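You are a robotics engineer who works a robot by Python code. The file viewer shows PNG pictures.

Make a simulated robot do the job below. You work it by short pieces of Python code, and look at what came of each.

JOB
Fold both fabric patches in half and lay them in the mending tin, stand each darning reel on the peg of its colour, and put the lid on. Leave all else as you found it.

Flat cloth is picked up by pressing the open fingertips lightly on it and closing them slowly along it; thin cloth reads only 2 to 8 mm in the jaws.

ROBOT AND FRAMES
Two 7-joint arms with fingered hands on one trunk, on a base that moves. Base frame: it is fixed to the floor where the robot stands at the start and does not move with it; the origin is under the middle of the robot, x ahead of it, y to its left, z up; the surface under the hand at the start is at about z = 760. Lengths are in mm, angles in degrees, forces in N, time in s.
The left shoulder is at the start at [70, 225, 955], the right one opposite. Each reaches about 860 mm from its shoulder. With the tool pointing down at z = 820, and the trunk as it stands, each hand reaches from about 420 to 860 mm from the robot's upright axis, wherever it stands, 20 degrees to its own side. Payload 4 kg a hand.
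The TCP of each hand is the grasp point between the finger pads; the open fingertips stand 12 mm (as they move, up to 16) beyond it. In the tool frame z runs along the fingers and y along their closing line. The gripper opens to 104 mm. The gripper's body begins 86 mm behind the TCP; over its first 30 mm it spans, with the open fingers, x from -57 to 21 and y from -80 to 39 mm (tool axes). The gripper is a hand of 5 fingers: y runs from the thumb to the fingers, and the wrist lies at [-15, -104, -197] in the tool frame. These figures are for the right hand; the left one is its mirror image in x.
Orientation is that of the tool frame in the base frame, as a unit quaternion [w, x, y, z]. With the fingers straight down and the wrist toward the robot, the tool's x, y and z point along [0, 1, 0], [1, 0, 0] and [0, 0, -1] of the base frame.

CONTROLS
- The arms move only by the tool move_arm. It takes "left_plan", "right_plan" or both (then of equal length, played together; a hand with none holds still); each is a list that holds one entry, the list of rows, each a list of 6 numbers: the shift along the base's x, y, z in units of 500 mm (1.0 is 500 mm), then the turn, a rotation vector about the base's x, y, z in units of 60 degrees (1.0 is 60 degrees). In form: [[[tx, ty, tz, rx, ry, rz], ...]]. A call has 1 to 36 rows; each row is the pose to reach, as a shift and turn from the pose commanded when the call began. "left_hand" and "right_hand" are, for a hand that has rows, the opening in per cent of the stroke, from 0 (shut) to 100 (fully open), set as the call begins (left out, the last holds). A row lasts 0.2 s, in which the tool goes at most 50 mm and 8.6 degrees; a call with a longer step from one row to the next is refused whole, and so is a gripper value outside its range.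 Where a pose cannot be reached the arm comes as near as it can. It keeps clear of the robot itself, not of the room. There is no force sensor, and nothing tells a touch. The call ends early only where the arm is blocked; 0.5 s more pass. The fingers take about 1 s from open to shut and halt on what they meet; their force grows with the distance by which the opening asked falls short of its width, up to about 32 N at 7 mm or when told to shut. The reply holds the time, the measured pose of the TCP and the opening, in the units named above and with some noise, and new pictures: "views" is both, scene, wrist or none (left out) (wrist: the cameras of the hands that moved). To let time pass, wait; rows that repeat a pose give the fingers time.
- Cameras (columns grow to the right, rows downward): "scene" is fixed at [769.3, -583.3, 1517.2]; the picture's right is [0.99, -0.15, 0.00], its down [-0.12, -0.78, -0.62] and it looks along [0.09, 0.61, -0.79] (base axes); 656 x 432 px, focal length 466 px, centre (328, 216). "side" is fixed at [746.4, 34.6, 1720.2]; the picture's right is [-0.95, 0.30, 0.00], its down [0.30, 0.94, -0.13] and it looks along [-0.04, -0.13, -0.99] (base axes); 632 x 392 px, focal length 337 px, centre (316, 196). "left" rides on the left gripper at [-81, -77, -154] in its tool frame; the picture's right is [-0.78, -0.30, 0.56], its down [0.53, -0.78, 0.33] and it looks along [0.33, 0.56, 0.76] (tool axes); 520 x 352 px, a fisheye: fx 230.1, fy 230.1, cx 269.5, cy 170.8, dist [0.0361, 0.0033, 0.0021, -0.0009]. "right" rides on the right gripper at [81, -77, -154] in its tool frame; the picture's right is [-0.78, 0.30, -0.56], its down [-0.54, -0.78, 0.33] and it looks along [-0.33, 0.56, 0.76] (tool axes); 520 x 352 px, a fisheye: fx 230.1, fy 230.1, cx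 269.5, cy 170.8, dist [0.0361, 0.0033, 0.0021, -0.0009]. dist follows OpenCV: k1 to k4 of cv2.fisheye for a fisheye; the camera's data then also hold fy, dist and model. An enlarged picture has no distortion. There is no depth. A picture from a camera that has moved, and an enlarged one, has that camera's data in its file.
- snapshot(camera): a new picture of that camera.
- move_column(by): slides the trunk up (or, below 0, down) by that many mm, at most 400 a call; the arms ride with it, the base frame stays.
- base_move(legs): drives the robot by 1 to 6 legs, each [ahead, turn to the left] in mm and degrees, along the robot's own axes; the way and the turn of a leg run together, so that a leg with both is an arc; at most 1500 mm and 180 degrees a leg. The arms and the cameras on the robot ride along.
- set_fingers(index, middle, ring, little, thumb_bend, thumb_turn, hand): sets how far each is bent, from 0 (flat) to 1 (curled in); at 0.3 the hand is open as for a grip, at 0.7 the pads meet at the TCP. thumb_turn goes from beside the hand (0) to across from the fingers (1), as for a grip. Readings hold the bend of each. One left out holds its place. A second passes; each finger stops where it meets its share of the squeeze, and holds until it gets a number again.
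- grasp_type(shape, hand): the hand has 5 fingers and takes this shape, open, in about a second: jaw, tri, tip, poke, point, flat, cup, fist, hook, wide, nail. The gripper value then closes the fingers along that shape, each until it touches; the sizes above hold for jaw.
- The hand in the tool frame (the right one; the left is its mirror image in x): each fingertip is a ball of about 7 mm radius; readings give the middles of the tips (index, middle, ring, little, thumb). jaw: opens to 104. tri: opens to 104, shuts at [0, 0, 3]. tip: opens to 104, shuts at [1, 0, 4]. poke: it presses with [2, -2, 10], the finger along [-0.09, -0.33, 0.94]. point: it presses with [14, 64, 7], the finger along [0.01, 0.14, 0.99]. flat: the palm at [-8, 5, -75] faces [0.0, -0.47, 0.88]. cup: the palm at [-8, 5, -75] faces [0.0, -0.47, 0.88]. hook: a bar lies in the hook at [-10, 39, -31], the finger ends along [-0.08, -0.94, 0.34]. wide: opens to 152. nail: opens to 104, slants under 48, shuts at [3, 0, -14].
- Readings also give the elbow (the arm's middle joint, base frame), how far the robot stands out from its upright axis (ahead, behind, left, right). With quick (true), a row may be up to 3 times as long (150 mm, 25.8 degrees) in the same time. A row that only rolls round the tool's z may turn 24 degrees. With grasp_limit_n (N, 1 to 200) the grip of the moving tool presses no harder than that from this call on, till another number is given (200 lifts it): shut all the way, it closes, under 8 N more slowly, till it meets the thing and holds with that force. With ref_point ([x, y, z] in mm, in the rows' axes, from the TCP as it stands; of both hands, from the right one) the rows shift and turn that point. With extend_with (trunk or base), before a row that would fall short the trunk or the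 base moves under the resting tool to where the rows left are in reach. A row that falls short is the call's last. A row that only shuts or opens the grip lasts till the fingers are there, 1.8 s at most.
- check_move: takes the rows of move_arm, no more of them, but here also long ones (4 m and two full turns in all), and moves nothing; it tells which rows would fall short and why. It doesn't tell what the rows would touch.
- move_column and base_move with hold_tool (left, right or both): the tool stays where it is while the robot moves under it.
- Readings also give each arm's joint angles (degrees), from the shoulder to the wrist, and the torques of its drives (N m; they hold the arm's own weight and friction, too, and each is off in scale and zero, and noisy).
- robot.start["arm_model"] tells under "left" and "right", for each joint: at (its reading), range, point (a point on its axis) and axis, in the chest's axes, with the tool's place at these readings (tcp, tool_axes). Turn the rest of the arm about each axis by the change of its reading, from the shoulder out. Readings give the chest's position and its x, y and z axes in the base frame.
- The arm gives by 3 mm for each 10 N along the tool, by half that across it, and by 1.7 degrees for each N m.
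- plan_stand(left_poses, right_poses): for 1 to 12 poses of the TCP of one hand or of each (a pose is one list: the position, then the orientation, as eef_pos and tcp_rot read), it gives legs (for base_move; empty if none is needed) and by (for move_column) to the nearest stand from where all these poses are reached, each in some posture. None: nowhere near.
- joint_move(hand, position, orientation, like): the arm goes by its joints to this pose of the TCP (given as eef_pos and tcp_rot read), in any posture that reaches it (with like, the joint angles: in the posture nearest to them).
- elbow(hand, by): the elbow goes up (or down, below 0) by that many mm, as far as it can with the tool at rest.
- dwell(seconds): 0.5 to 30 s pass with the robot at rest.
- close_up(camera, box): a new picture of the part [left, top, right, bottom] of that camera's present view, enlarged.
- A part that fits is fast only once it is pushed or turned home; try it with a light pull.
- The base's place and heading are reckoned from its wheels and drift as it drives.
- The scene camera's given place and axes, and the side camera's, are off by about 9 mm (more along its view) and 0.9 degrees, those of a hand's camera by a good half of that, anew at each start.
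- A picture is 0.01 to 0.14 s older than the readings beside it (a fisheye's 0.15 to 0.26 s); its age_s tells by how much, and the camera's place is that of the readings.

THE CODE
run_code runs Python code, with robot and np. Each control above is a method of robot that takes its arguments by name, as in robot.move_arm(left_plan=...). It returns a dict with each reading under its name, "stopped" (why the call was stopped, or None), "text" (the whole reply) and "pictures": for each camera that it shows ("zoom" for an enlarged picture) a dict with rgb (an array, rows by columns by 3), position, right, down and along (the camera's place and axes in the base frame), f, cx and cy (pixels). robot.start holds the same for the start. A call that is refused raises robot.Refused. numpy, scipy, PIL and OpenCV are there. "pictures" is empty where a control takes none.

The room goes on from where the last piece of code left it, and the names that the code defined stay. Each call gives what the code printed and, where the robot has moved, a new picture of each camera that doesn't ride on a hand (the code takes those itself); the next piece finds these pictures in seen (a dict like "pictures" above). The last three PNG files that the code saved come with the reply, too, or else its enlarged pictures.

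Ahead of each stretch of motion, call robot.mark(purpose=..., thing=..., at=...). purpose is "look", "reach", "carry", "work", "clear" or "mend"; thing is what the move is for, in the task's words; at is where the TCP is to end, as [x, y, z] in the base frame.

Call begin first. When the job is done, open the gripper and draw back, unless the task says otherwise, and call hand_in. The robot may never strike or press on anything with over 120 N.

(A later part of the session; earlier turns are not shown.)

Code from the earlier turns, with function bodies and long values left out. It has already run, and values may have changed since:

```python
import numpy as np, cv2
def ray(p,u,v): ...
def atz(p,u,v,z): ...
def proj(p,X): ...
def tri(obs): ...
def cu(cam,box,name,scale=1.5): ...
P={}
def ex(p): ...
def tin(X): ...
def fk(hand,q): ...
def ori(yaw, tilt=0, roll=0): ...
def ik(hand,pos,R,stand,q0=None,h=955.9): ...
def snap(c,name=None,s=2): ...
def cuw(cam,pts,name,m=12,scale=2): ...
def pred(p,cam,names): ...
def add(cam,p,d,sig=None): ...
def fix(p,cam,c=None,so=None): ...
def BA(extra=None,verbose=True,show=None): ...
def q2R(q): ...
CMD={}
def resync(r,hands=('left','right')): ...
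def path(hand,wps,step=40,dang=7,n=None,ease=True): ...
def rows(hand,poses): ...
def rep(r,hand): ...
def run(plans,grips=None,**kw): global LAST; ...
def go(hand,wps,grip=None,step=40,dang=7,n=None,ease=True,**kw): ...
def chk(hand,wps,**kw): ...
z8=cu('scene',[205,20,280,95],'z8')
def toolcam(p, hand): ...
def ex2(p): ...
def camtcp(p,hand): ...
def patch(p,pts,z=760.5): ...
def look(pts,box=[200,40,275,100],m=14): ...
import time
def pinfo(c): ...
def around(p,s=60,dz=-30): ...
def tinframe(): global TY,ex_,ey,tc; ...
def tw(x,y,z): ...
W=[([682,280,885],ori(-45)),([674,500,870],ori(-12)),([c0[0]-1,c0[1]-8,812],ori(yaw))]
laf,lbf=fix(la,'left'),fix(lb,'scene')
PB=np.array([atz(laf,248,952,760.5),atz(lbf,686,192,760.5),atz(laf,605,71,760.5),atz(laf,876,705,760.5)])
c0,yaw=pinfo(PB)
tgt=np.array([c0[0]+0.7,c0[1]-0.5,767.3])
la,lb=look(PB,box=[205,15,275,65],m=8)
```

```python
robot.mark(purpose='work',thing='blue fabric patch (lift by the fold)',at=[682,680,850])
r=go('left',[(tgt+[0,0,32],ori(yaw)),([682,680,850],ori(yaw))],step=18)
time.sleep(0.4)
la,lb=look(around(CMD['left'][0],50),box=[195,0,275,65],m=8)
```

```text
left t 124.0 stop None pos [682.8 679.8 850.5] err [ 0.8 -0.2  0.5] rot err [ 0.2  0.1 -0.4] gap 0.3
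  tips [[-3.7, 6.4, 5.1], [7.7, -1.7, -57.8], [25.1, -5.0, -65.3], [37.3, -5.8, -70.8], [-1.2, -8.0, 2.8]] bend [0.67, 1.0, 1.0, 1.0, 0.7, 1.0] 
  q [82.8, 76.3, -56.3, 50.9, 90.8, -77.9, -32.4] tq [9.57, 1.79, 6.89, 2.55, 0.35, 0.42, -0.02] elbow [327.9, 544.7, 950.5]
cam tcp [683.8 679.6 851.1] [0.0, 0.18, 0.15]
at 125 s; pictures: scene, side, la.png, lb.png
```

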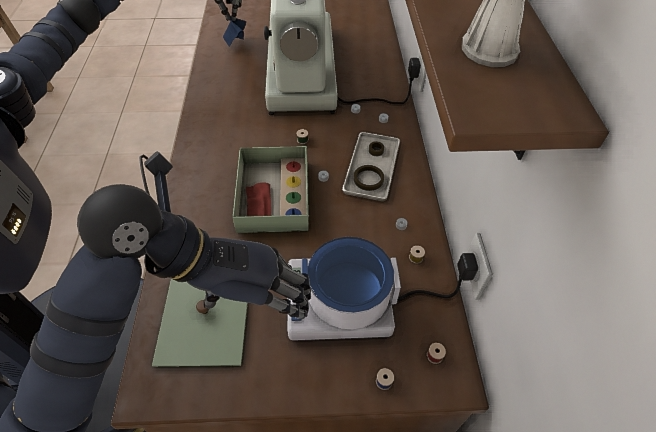

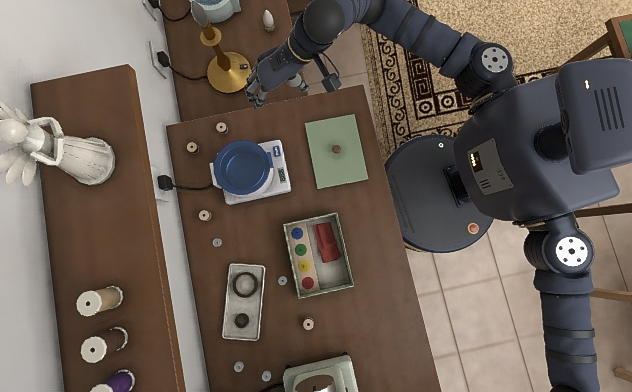

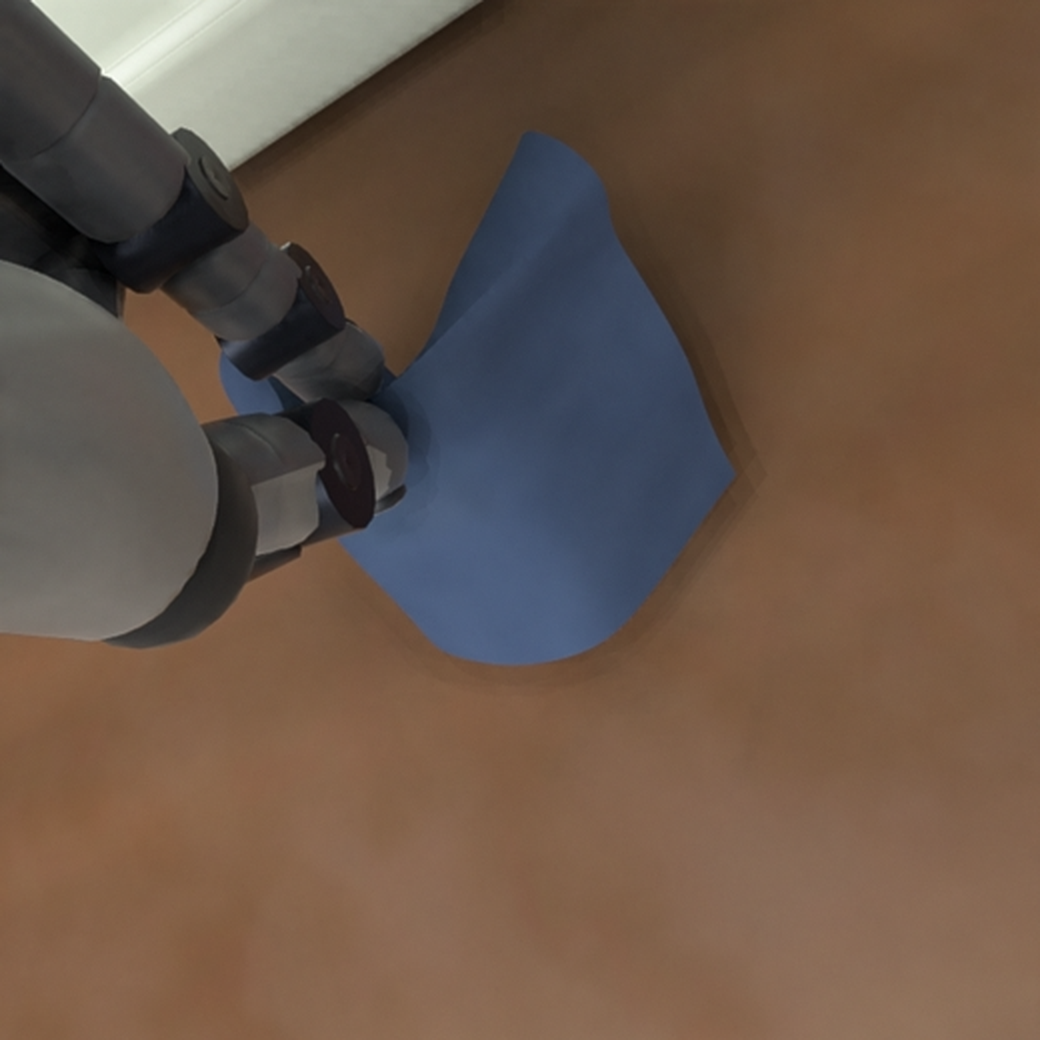

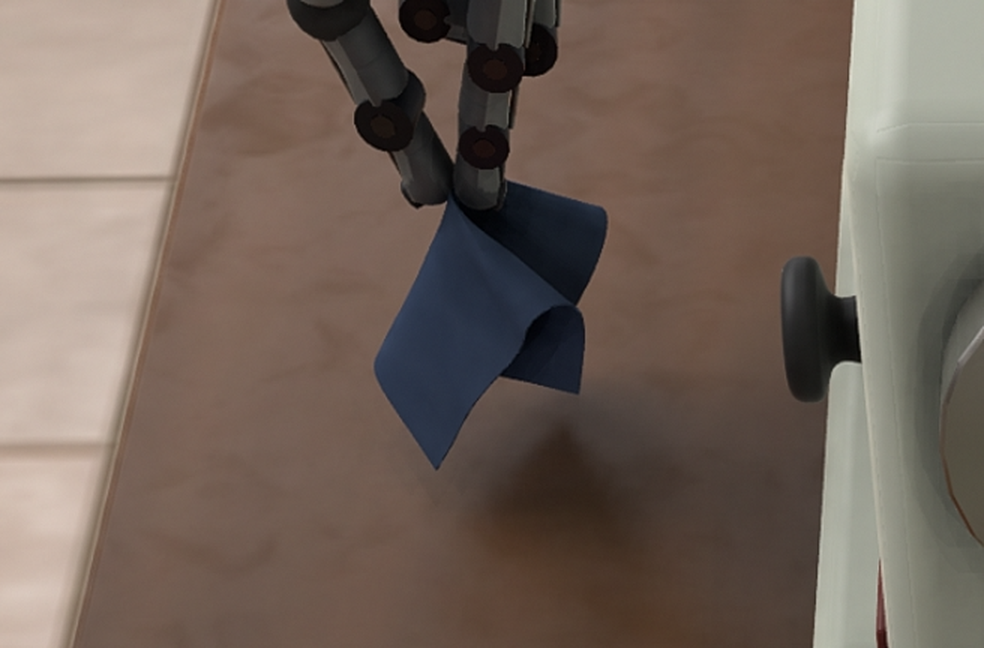

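```python
W=[([678,470,885],ori(-4)),([712,255,900],ori(TY)),(tw(70,70,895),ori(TY)),(tw(118,40,872),None),(tw(116,40,843),None),(tw(95,40,830),None),(tw(46,40,828),None)]
chk('left',W)
robot.mark(purpose='carry',thing='blue fabric patch',at=list(map(float,tw(-30,40,783))))
ps=path('left',W[:4],step=42,ease=True)
c=CMD['left'];CMD['left']=ps[-1];ps+=path('left',W[4:],step=20);CMD['left']=c
r=run({'left':ps})
time.sleep(0.4)
la,lb=look([tw(x,y,800) for x in(0,110) for y in(-20,100)],box=[265,135,340,205],m=5)
```

```text
every row is in reach
left fingertips at the last pose, as now bent (base frame): [[810.0, 106.0, 823.0], [803.0, 118.0, 886.0], [802.0, 135.0, 893.0], [802.0, 147.0, 899.0], [796.0, 109.0, 825.0]]
left t 132.4 stop None pos [804.7 110.2 826.9] err [ 0.9  1.2 -1.1] rot err [-0.2 -0.1  0.1] gap 0.3
  tips [[-3.7, 6.4, 5.1], [7.7, -1.7, -57.8], [25.1, -5.0, -65.3], [37.3, -5.8, -70.8], [-1.2, -8.0, 2.8]] bend [0.67, 1.0, 1.0, 1.0, 0.7, 1.0] 
  q [84.6, 30.7, -70.1, 90.7, 56.3, -83.6, 50.5] tq [17.25, -0.22, 8.81, 1.14, -0.57, 0.24, -0.08] elbow [527.2, 377.5, 934.8]
cam tcp [804.9 110.6 828.3] [0.1, -0.11, -0.22]
at 133 s; pictures: scene, side, la.png, lb.png
```

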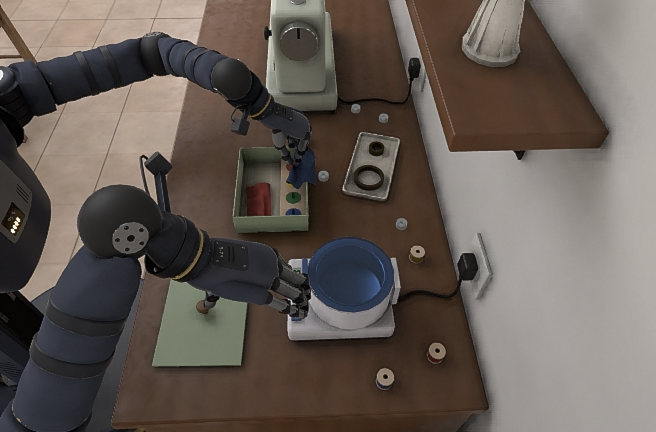

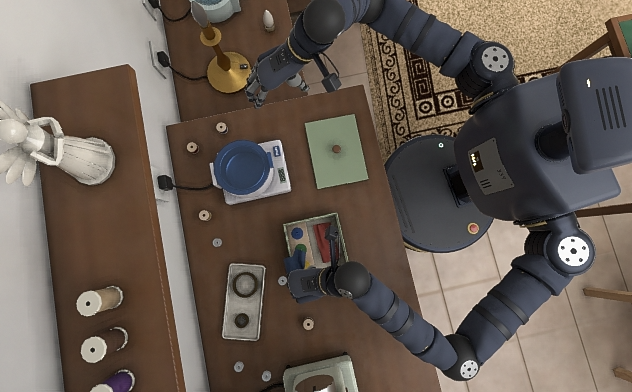

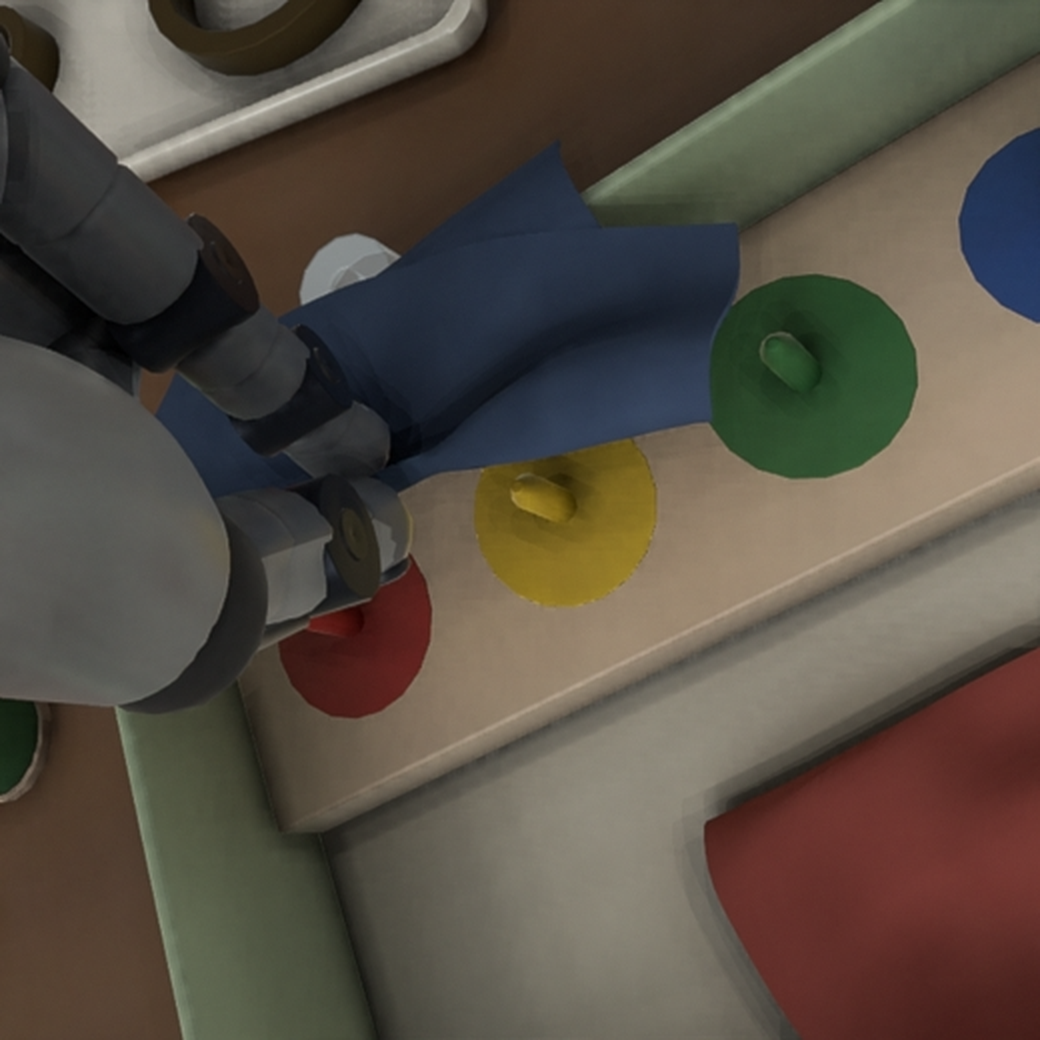

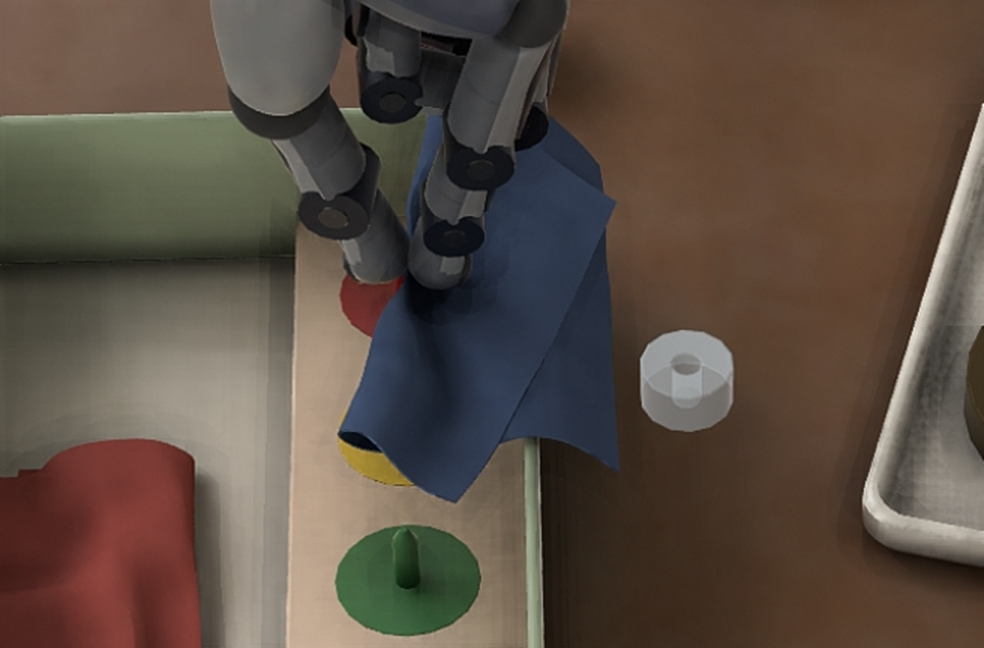

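```python
laf,lbf=fix(la,'left'),fix(lb,'scene')
for n,a,b in [('topR',(738,224),(457,502)),('botR',(558,142),(618,470)),('foldR',(709,420),(339,432))]:
    X,e=tri([(laf,*a),(lbf,*b)]);print(n,tin(X),e)
print('topL',tin(atz(lbf,616,203,813)),tin(atz(lbf,600,165,810)))
r=go('left',[(tw(20,41,816),None),(tw(-5,42,800),None),(tw(-29,42,786),None)],step=14)
time.sleep(0.4)
TV=[tw(x,y,775) for x in(-60,55) for y in(-40,95)]
la,lb=look(TV,box=[235,140,310,215],m=5)
```

```text
topR [ 56.9 -27.5 811.3] [0.4, 0.4]
botR [ 93.8  -8.4 799.7] [0.6, 0.6]
foldR [ 30.6 -11.6 818.2] [0.5, 0.5]
topL [ 95.2  64.4 813. ] [ 91.8  80.5 810. ]
left t 135.0 stop None pos [730.4 116.4 783.9] err [ 1.1 -1.6 -2.1] rot err [-0.2  0.   0.1] gap 0.3
  tips [[-3.7, 6.4, 5.1], [7.7, -1.7, -57.8], [25.1, -5.0, -65.3], [37.3, -5.8, -70.8], [-1.2, -8.0, 2.8]] bend [0.67, 1.0, 1.0, 1.0, 0.7, 1.0] 
  q [78.2, 38.8, -70.5, 109.9, 52.6, -86.5, 60.6] tq [14.89, 0.61, 8.3, 1.67, -0.75, 0.27, 0.0] elbow [501.7, 415.4, 907.1]
cam tcp [730.9 118.3 785.8] [-0.04, -0.02, -0.14]
at 135 s; pictures: scene, side, la.png, lb.png
```

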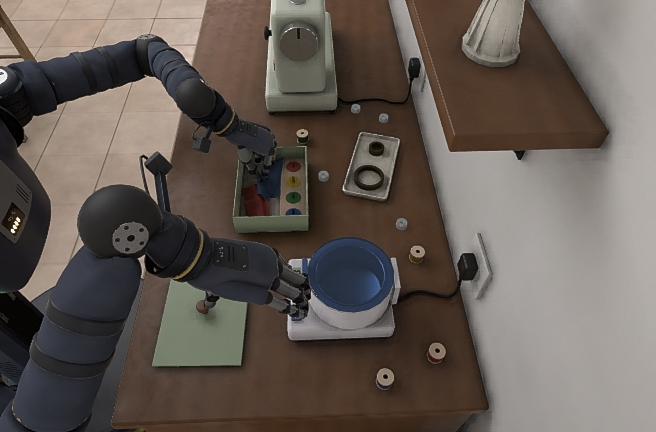

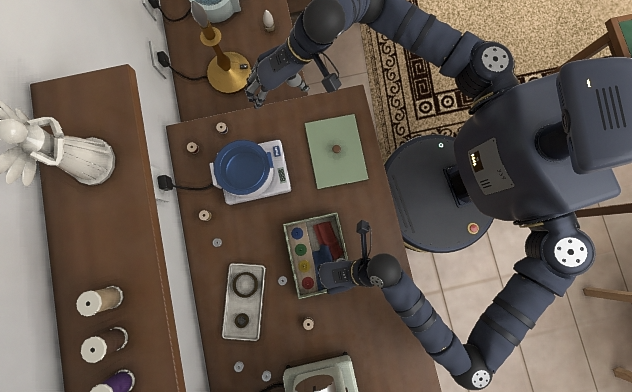

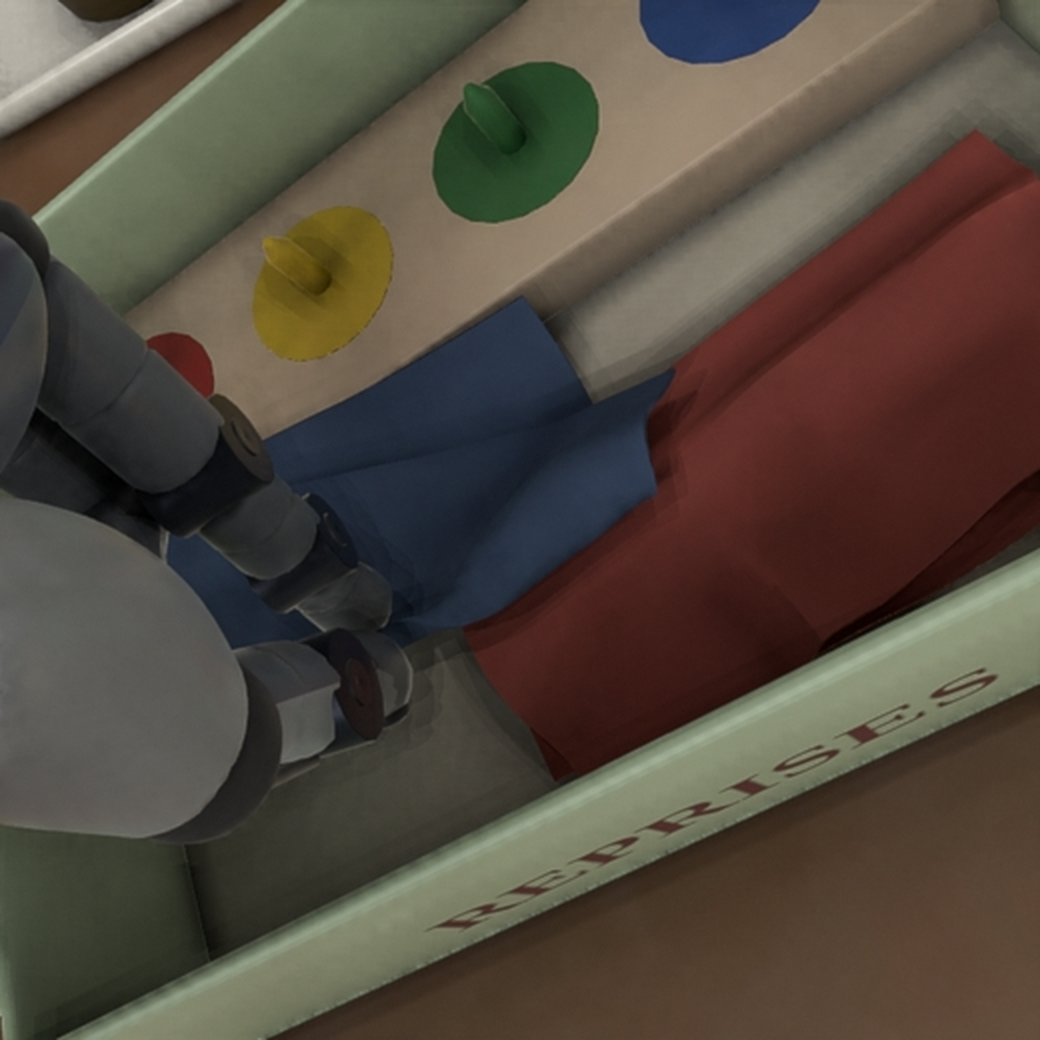

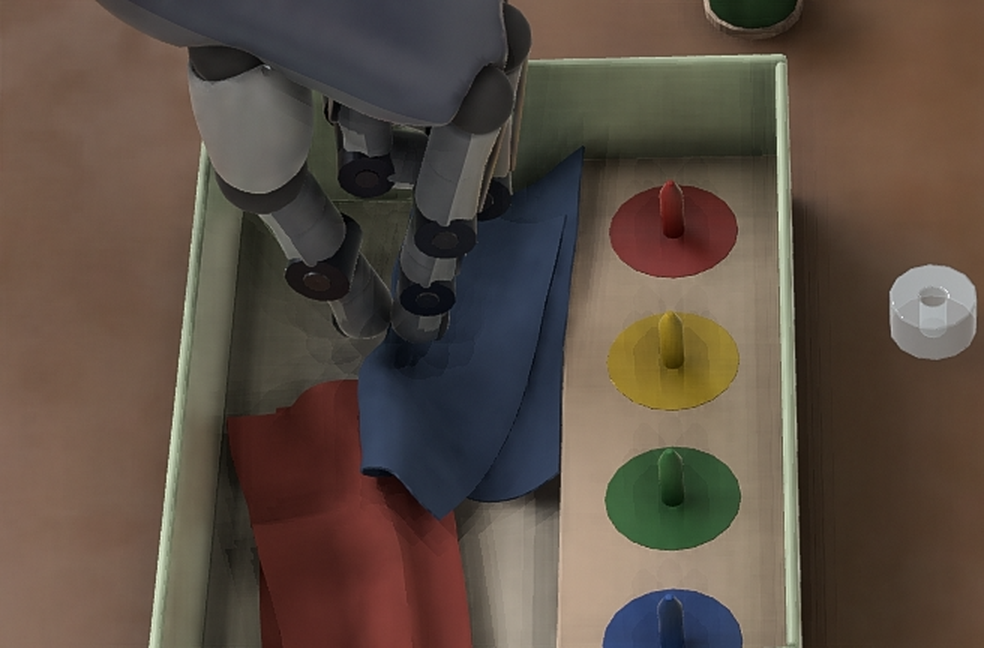

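```python
robot.mark(purpose='clear',thing='blue fabric patch',at=list(map(float,tw(-10,30,850))))
r=run({'left':[(tw(-27,42,785),ori(TY))]*3+path('left',[(tw(-25,42,805),None),(tw(-20,40,835),ori(TY-15)),(tw(-10,30,850),ori(TY-75))],step=18,dang=8)},{'left':14})
time.sleep(0.3)
la,lb=look(TV,box=[235,140,310,215],m=5)
```

```text
left t 138.7 stop None pos [747.3 105.1 850.8] err [0.2 0.8 0.8] rot err [ 0.1  0.  -0.2] gap 14.6
  tips [[-0.5, 15.2, 3.7], [7.5, -3.8, -46.8], [25.1, -7.0, -55.4], [36.9, -8.4, -62.4], [-0.4, -14.8, 3.2]] bend [0.63, 0.93, 0.95, 0.96, 0.64, 1.0] 
  q [80.7, 32.1, -57.9, 79.8, 98.2, -84.6, -34.3] tq [17.21, 1.13, 8.34, 2.48, 0.39, 0.41, -0.07] elbow [524.6, 387.0, 923.6]
cam tcp [747.2 102.1 850.9] [-0.05, -0.14, 0.29]
at 139 s; pictures: scene, side, la.png, lb.png
```

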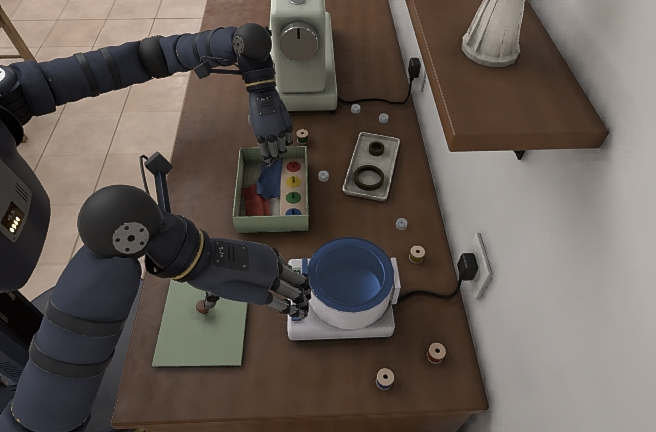

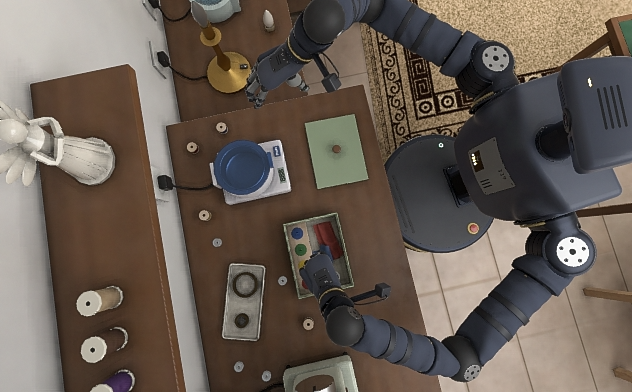

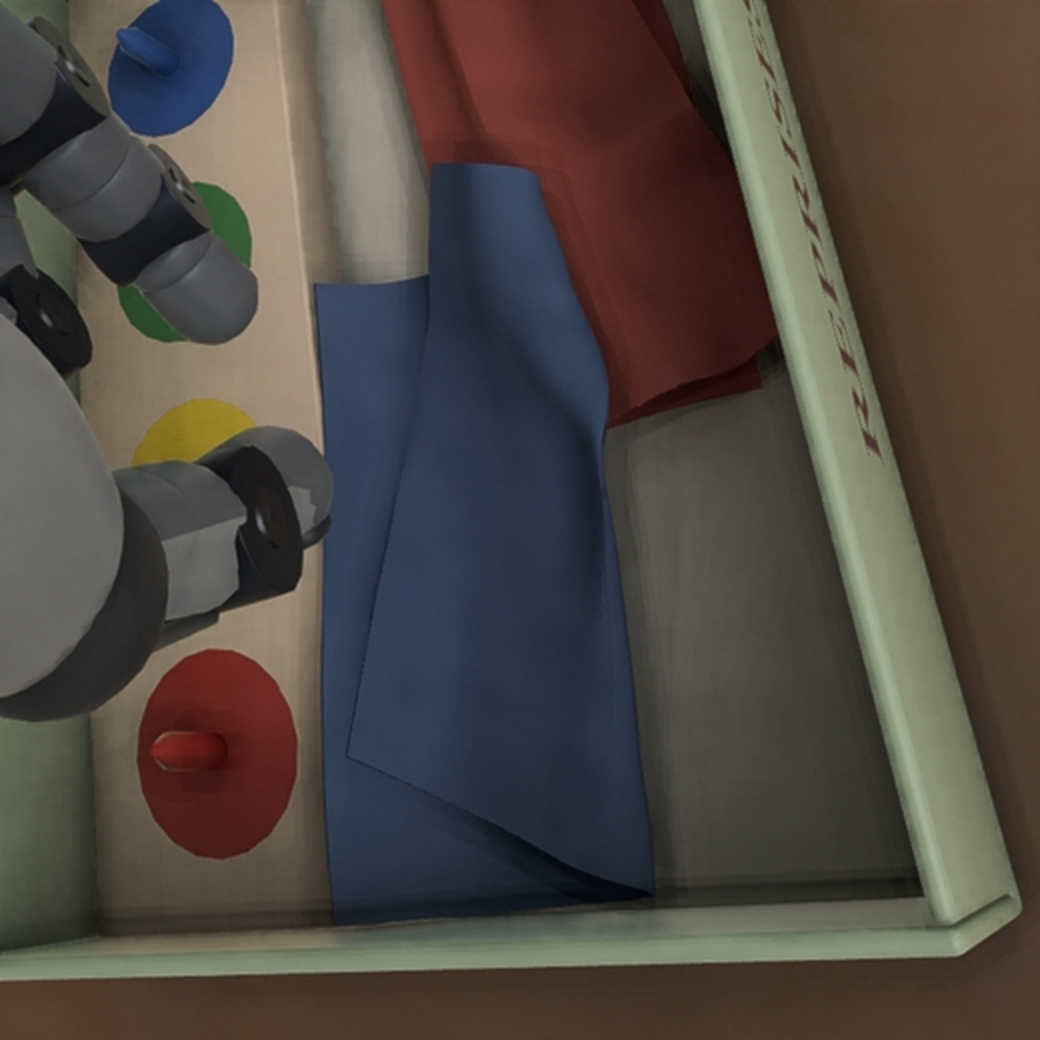

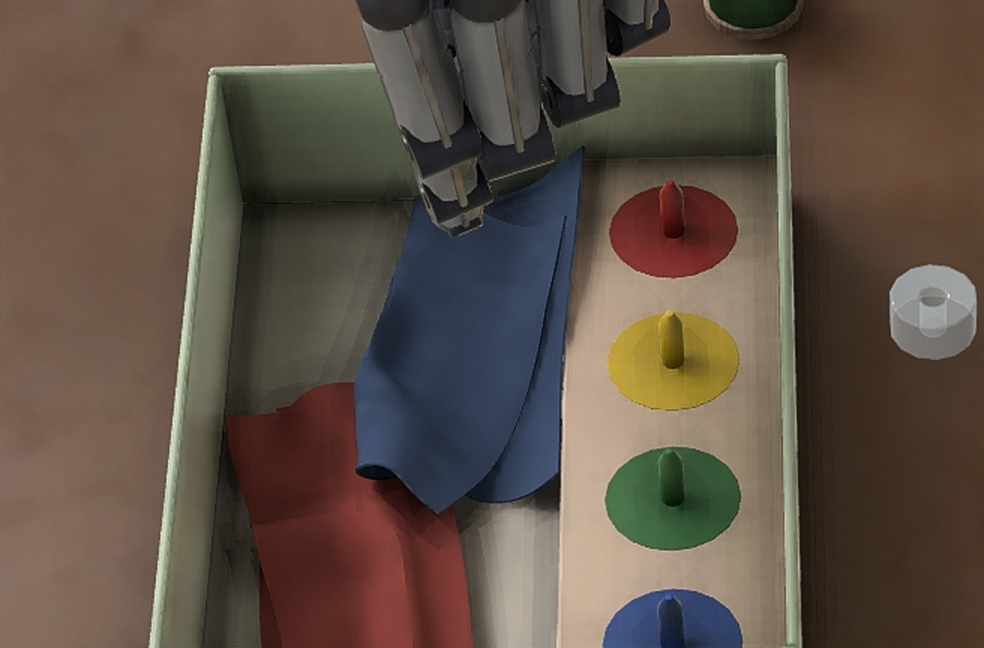

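```python
laf,lbf=fix(la,'left'),fix(lb,'scene')
for n,a,b in [('topR',(431,164),(440,513)),('botR',(314,284),(559,474)),('foldR',(538,174),(357,468)),('topL',(346,756),(566,215)),('botL',(333,925),(584,147)),('foldL',(655,893),(414,202)),('redNL',(778,340),(227,417))]:
    X,e=tri([(laf,*a),(lbf,*b)]);print(n,tin(X),e)
for u,v in [(426,340),(400,480),(372,620)]:
    for z in (766,772,778): print((u,v),z,tin(atz(laf,u,v,z)),proj(lbf,atz(laf,u,v,z)))
```

```text
topR [-14.4 -27.7 780.2] [1.3, 1.3]
botR [ 14.7 -13.1 776.8] [1.1, 1.1]
foldR [-35.2 -16.8 785.3] [1.7, 1.7]
topL [ 15.6  70.3 783.6] [1.0, 1.0]
botL [ 20.3  93.9 785. ] [0.8, 0.8]
foldL [-26.   93.  767.2] [0.5, 0.5]
redNL [-67.6  15.9 770.5] [2.3, 2.3]
(426, 340) 766 [ -3.   -0.5 766. ] [489.2 468.2]
(426, 340) 772 [ -5.6   1.6 772. ] [477.2 446.7]
(426, 340) 778 [ -8.2   3.7 778. ] [465.1 425.1]
(400, 480) 766 [  6.4  24.  766. ] [528.6 395.3]
(400, 480) 772 [  3.6  25.5 772. ] [515.9 375.7]
(400, 480) 778 [  0.7  26.9 778. ] [503.1 356. ]
(372, 620) 766 [ 15.8  47.2 766. ] [566.4 328.2]
(372, 620) 772 [ 12.7  48.1 772. ] [553.1 310.2]
(372, 620) 778 [  9.6  49.  778. ] [539.7 292.2]
at 139 s; pictures: none, as the robot has not moved
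```

```python
robot.mark(purpose='work',thing='blue fabric patch (square the top layer)',at=list(map(float,tw(-2,15,773))))
r=go('left',[(tw(-3,16,812),ori(TY-78,1.5))],grip=24,step=14)
r=go('left',[(tw(-2,15,773.3),ori(TY-78,1.5))],step=11)
time.sleep(0.2)
TV=[tw(x,y,775) for x in(-45,30) for y in(-35,95)]
ld=cuw('left',TV,'ld',m=2)
r=robot.set_fingers(index=0.52,thumb_bend=0.52,hand='left');LAST=r;rep(r,'left')
time.sleep(0.4)
la,lb=look(TV,box=[235,140,310,215],m=2)
```

```text
left t 140.0 stop None pos [753.1  90.2 810.6] err [ 0.3  0.5 -1.4] rot err [0.2 0.  0.1] gap 24.7
  tips [[-0.1, 18.8, 4.7], [7.5, -3.8, -46.8], [25.1, -7.0, -55.4], [36.9, -8.4, -62.4], [0.8, -21.6, 3.1]] bend [0.6, 0.93, 0.95, 0.96, 0.6, 1.0] 
  q [79.6, 29.9, -61.9, 77.6, 97.5, -82.3, -37.8] tq [18.06, 0.9, 8.51, 2.62, 0.37, 0.47, 0.02] elbow [527.2, 376.2, 908.8]
left t 141.2 stop None pos [752.   88.5 775.9] err [-1.7 -0.1  2.6] rot err [ 0.1 -0.2  0.2] gap 24.8
  tips [[-0.1, 18.8, 4.7], [7.5, -3.8, -46.8], [25.1, -7.0, -55.4], [36.9, -8.4, -62.4], [0.8, -21.6, 3.1]] bend [0.61, 0.93, 0.95, 0.96, 0.6, 1.0] 
  q [75.8, 30.3, -62.3, 78.5, 95.6, -79.3, -39.2] tq [14.51, 0.9, 6.39, 1.93, -0.09, 0.05, -0.11] elbow [522.2, 378.1, 891.8]
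left t 142.5 stop None pos [751.6  89.5 774.8] err [-2.1  0.9  1.5] rot err [ 0.  -0.2  0.2] gap 37.2
  tips [[-0.4, 21.5, 3.5], [7.5, -3.8, -46.8], [25.1, -7.0, -55.4], [36.9, -8.4, -62.4], [0.6, -30.6, 2.7]] bend [0.59, 0.93, 0.95, 0.96, 0.55, 1.0] 
  q [75.7, 30.5, -62.3, 78.7, 95.7, -79.2, -39.2] tq [14.29, 0.68, 6.01, 2.58, 0.01, 0.19, -0.07] elbow [524.2, 377.3, 888.6]
cam tcp [752.9  89.8 774. ] [-0.11, 0.17, -0.29]
at 142 s; pictures: scene, side, ld.png, la.png, lb.png
```

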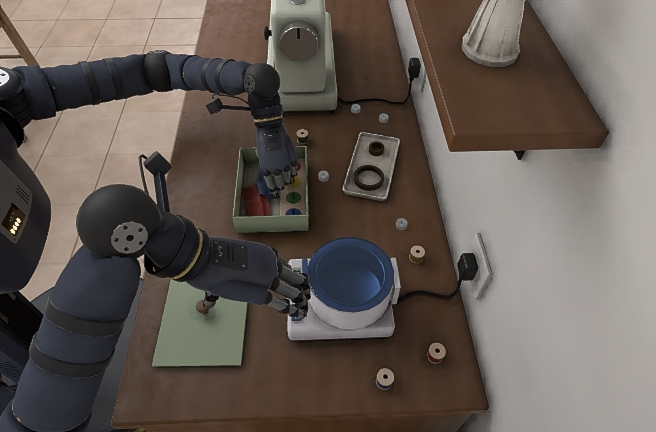

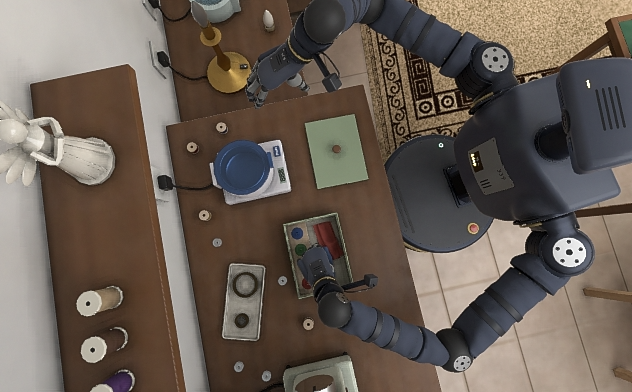

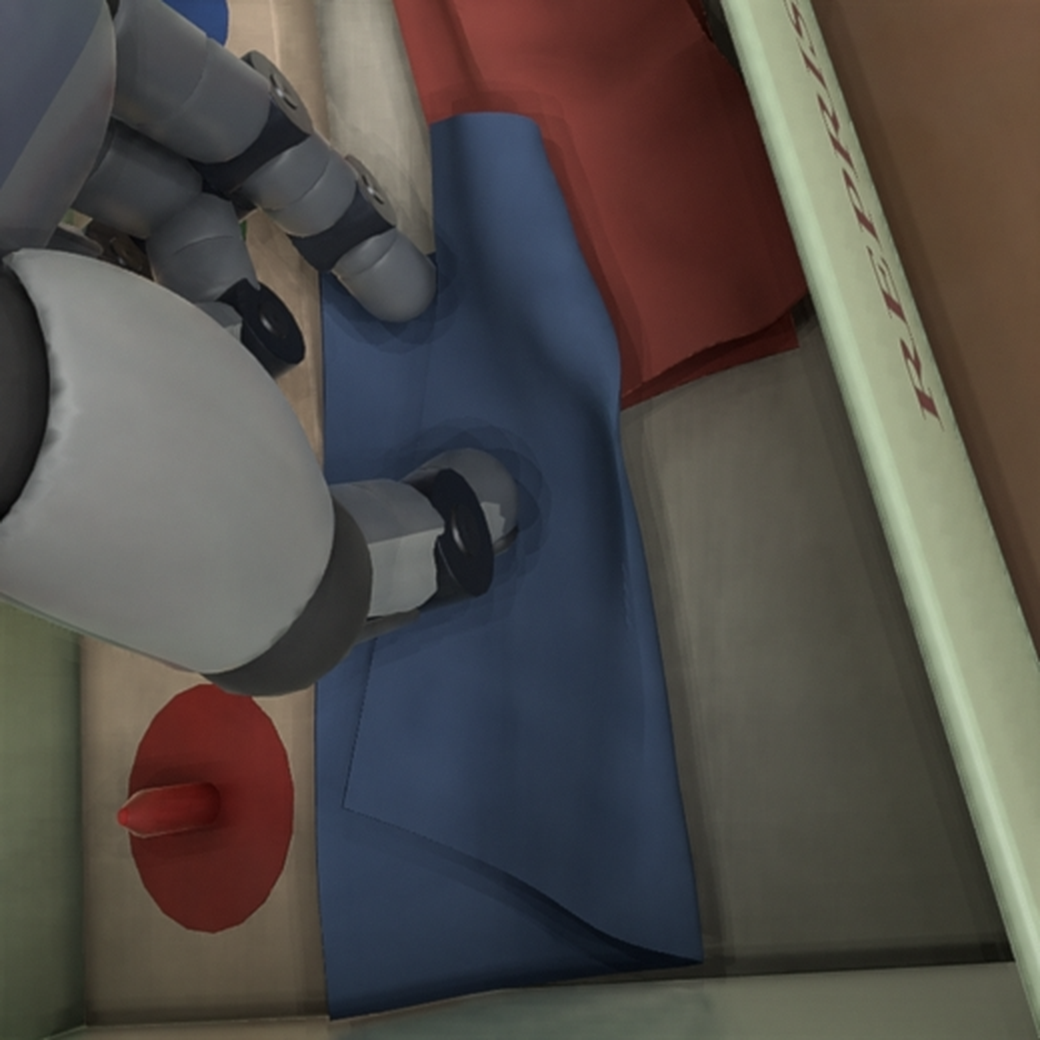

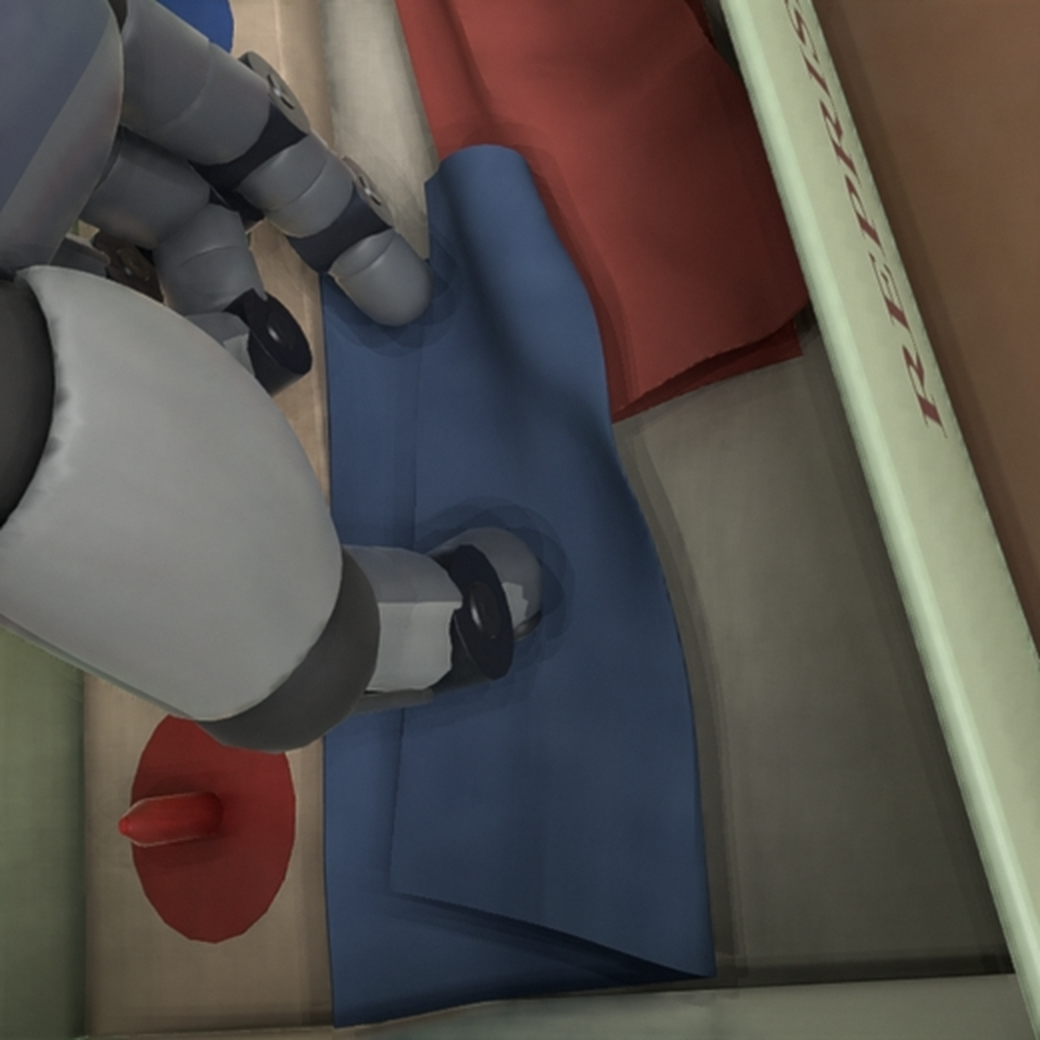

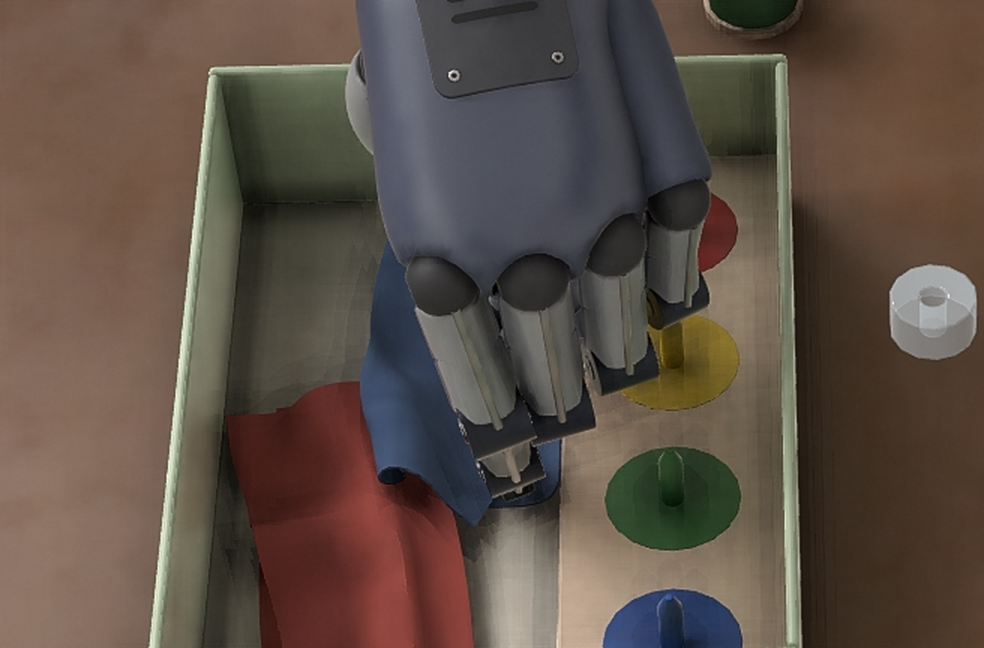

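```python
r=robot.set_fingers(thumb_bend=0.47,hand='left');LAST=r;rep(r,'left')
robot.mark(purpose='work',thing='blue fabric patch (draw it off the peg bar)',at=list(map(float,tw(-18,15,773))))
r=go('left',[(tw(-18,15,773.3),None)],step=6)
time.sleep(0.4)
la,lb=look(TV,box=[235,140,310,215],m=2)
```

```text
left t 143.4 stop None pos [752.2  90.2 775.2] err [-1.5  1.6  1.9] rot err [-0.1 -0.2  0.2] gap 44.7
  tips [[-0.3, 22.0, 4.2], [7.5, -3.8, -46.8], [25.1, -7.0, -55.4], [36.9, -8.4, -62.4], [2.0, -37.0, 2.5]] bend [0.58, 0.93, 0.95, 0.96, 0.49, 1.0] 
  q [75.7, 30.5, -62.2, 78.7, 95.7, -79.2, -39.2] tq [14.08, 0.62, 5.57, 2.53, 0.0, 0.1, -0.07] elbow [524.2, 377.3, 888.6]
left t 144.7 stop None pos [738.4  89.7 775.3] err [ 0.7 -0.4  2. ] rot err [-0.1 -0.3  0.4] gap 52.6
  tips [[0.8, 30.0, 3.7], [7.5, -3.8, -46.8], [25.1, -7.0, -55.4], [36.9, -8.4, -62.4], [1.9, -38.1, 2.7]] bend [0.52, 0.93, 0.95, 0.96, 0.48, 1.0] 
  q [74.8, 32.4, -61.9, 83.0, 95.4, -78.7, -36.9] tq [14.04, 0.17, 5.66, 2.0, 0.15, -0.35, -0.05] elbow [516.8, 392.6, 888.1]
cam tcp [739.3  90.3 776.6] [-0.26, 0.33, -0.42]
at 145 s; pictures: scene, side, la.png, lb.png
```

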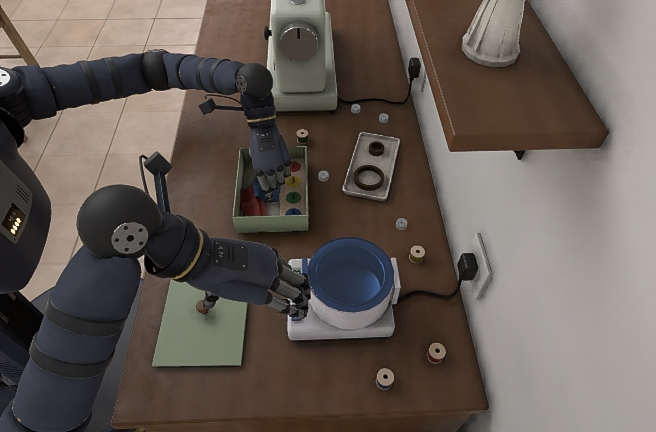

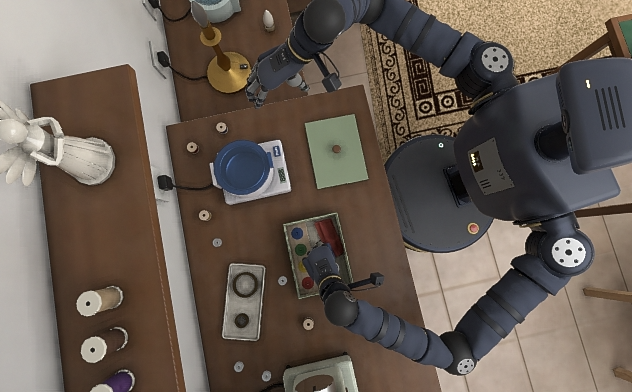

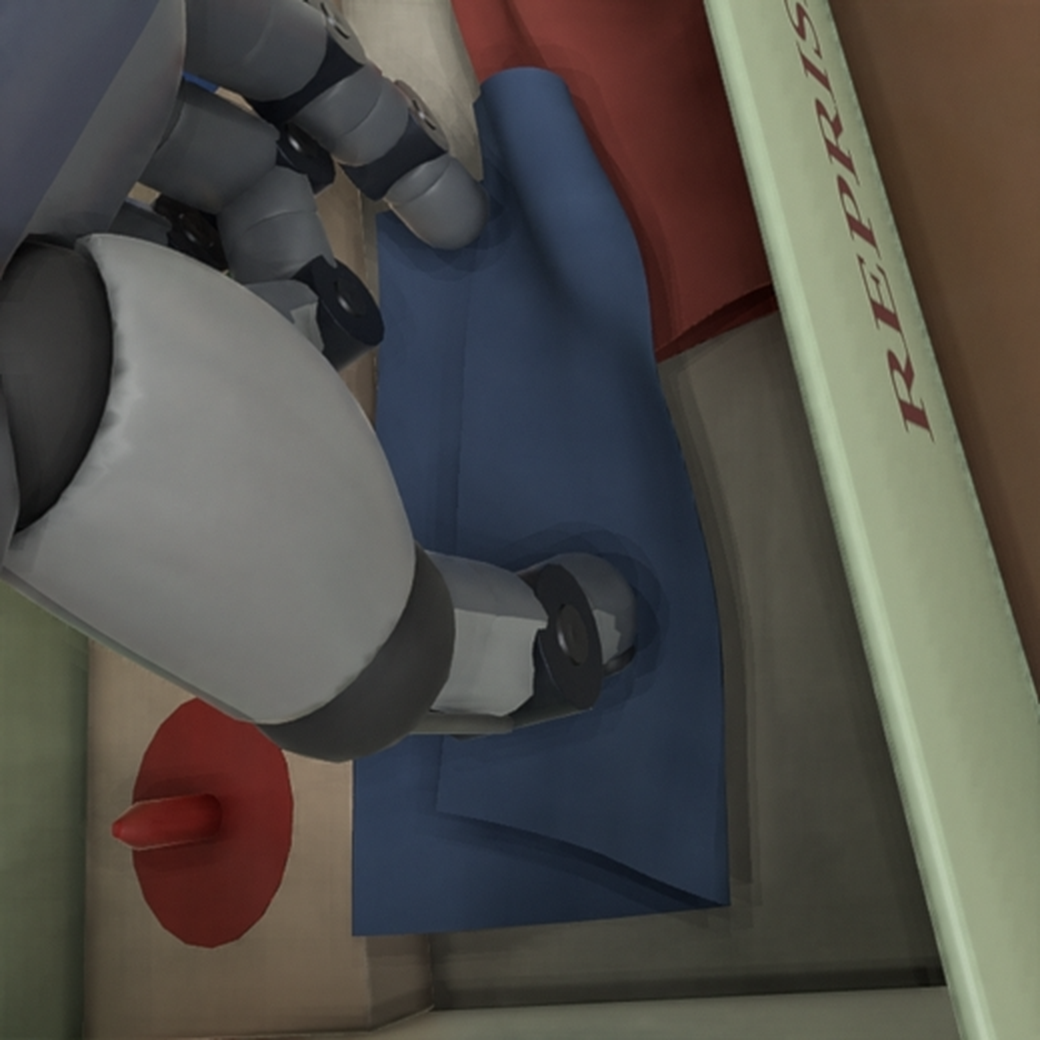

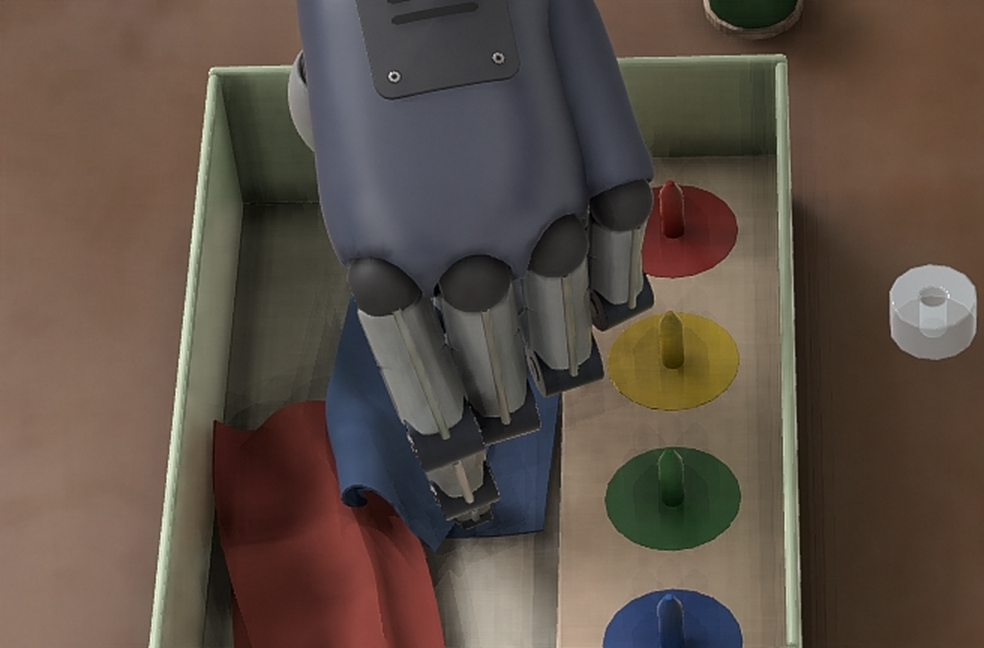

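```python
robot.mark(purpose='clear',thing='blue fabric patch',at=list(map(float,tw(-10,15,838))))
r=go('left',[(tw(-18,15,795),None),(tw(-8,15,838),ori(TY-80))],step=22)
time.sleep(0.4)
TV=[tw(x,y,775) for x in(-70,30) for y in(-85,95)]
la,lb=look(TV,box=[230,145,310,222],m=2)
```

```text
left t 146.0 stop None pos [747.1  89.6 838. ] err [-0.6  0.4  0. ] rot err [ 0.2 -0.2  0.1] gap 53.1
  tips [[-4.6, 30.4, 3.9], [7.5, -3.8, -46.8], [25.1, -7.0, -55.4], [36.9, -8.4, -62.4], [1.9, -38.1, 2.7]] bend [0.52, 0.93, 0.95, 0.96, 0.48, 1.0] 
  q [81.5, 30.1, -60.5, 77.7, 100.3, -84.2, -38.7] tq [17.98, 0.02, 8.07, 2.29, 0.34, 0.47, -0.01] elbow [528.4, 374.6, 920.3]
cam tcp [747.4  89.7 837. ] [0.21, 0.23, -0.03]
at 146 s; pictures: scene, side, la.png, lb.png
```

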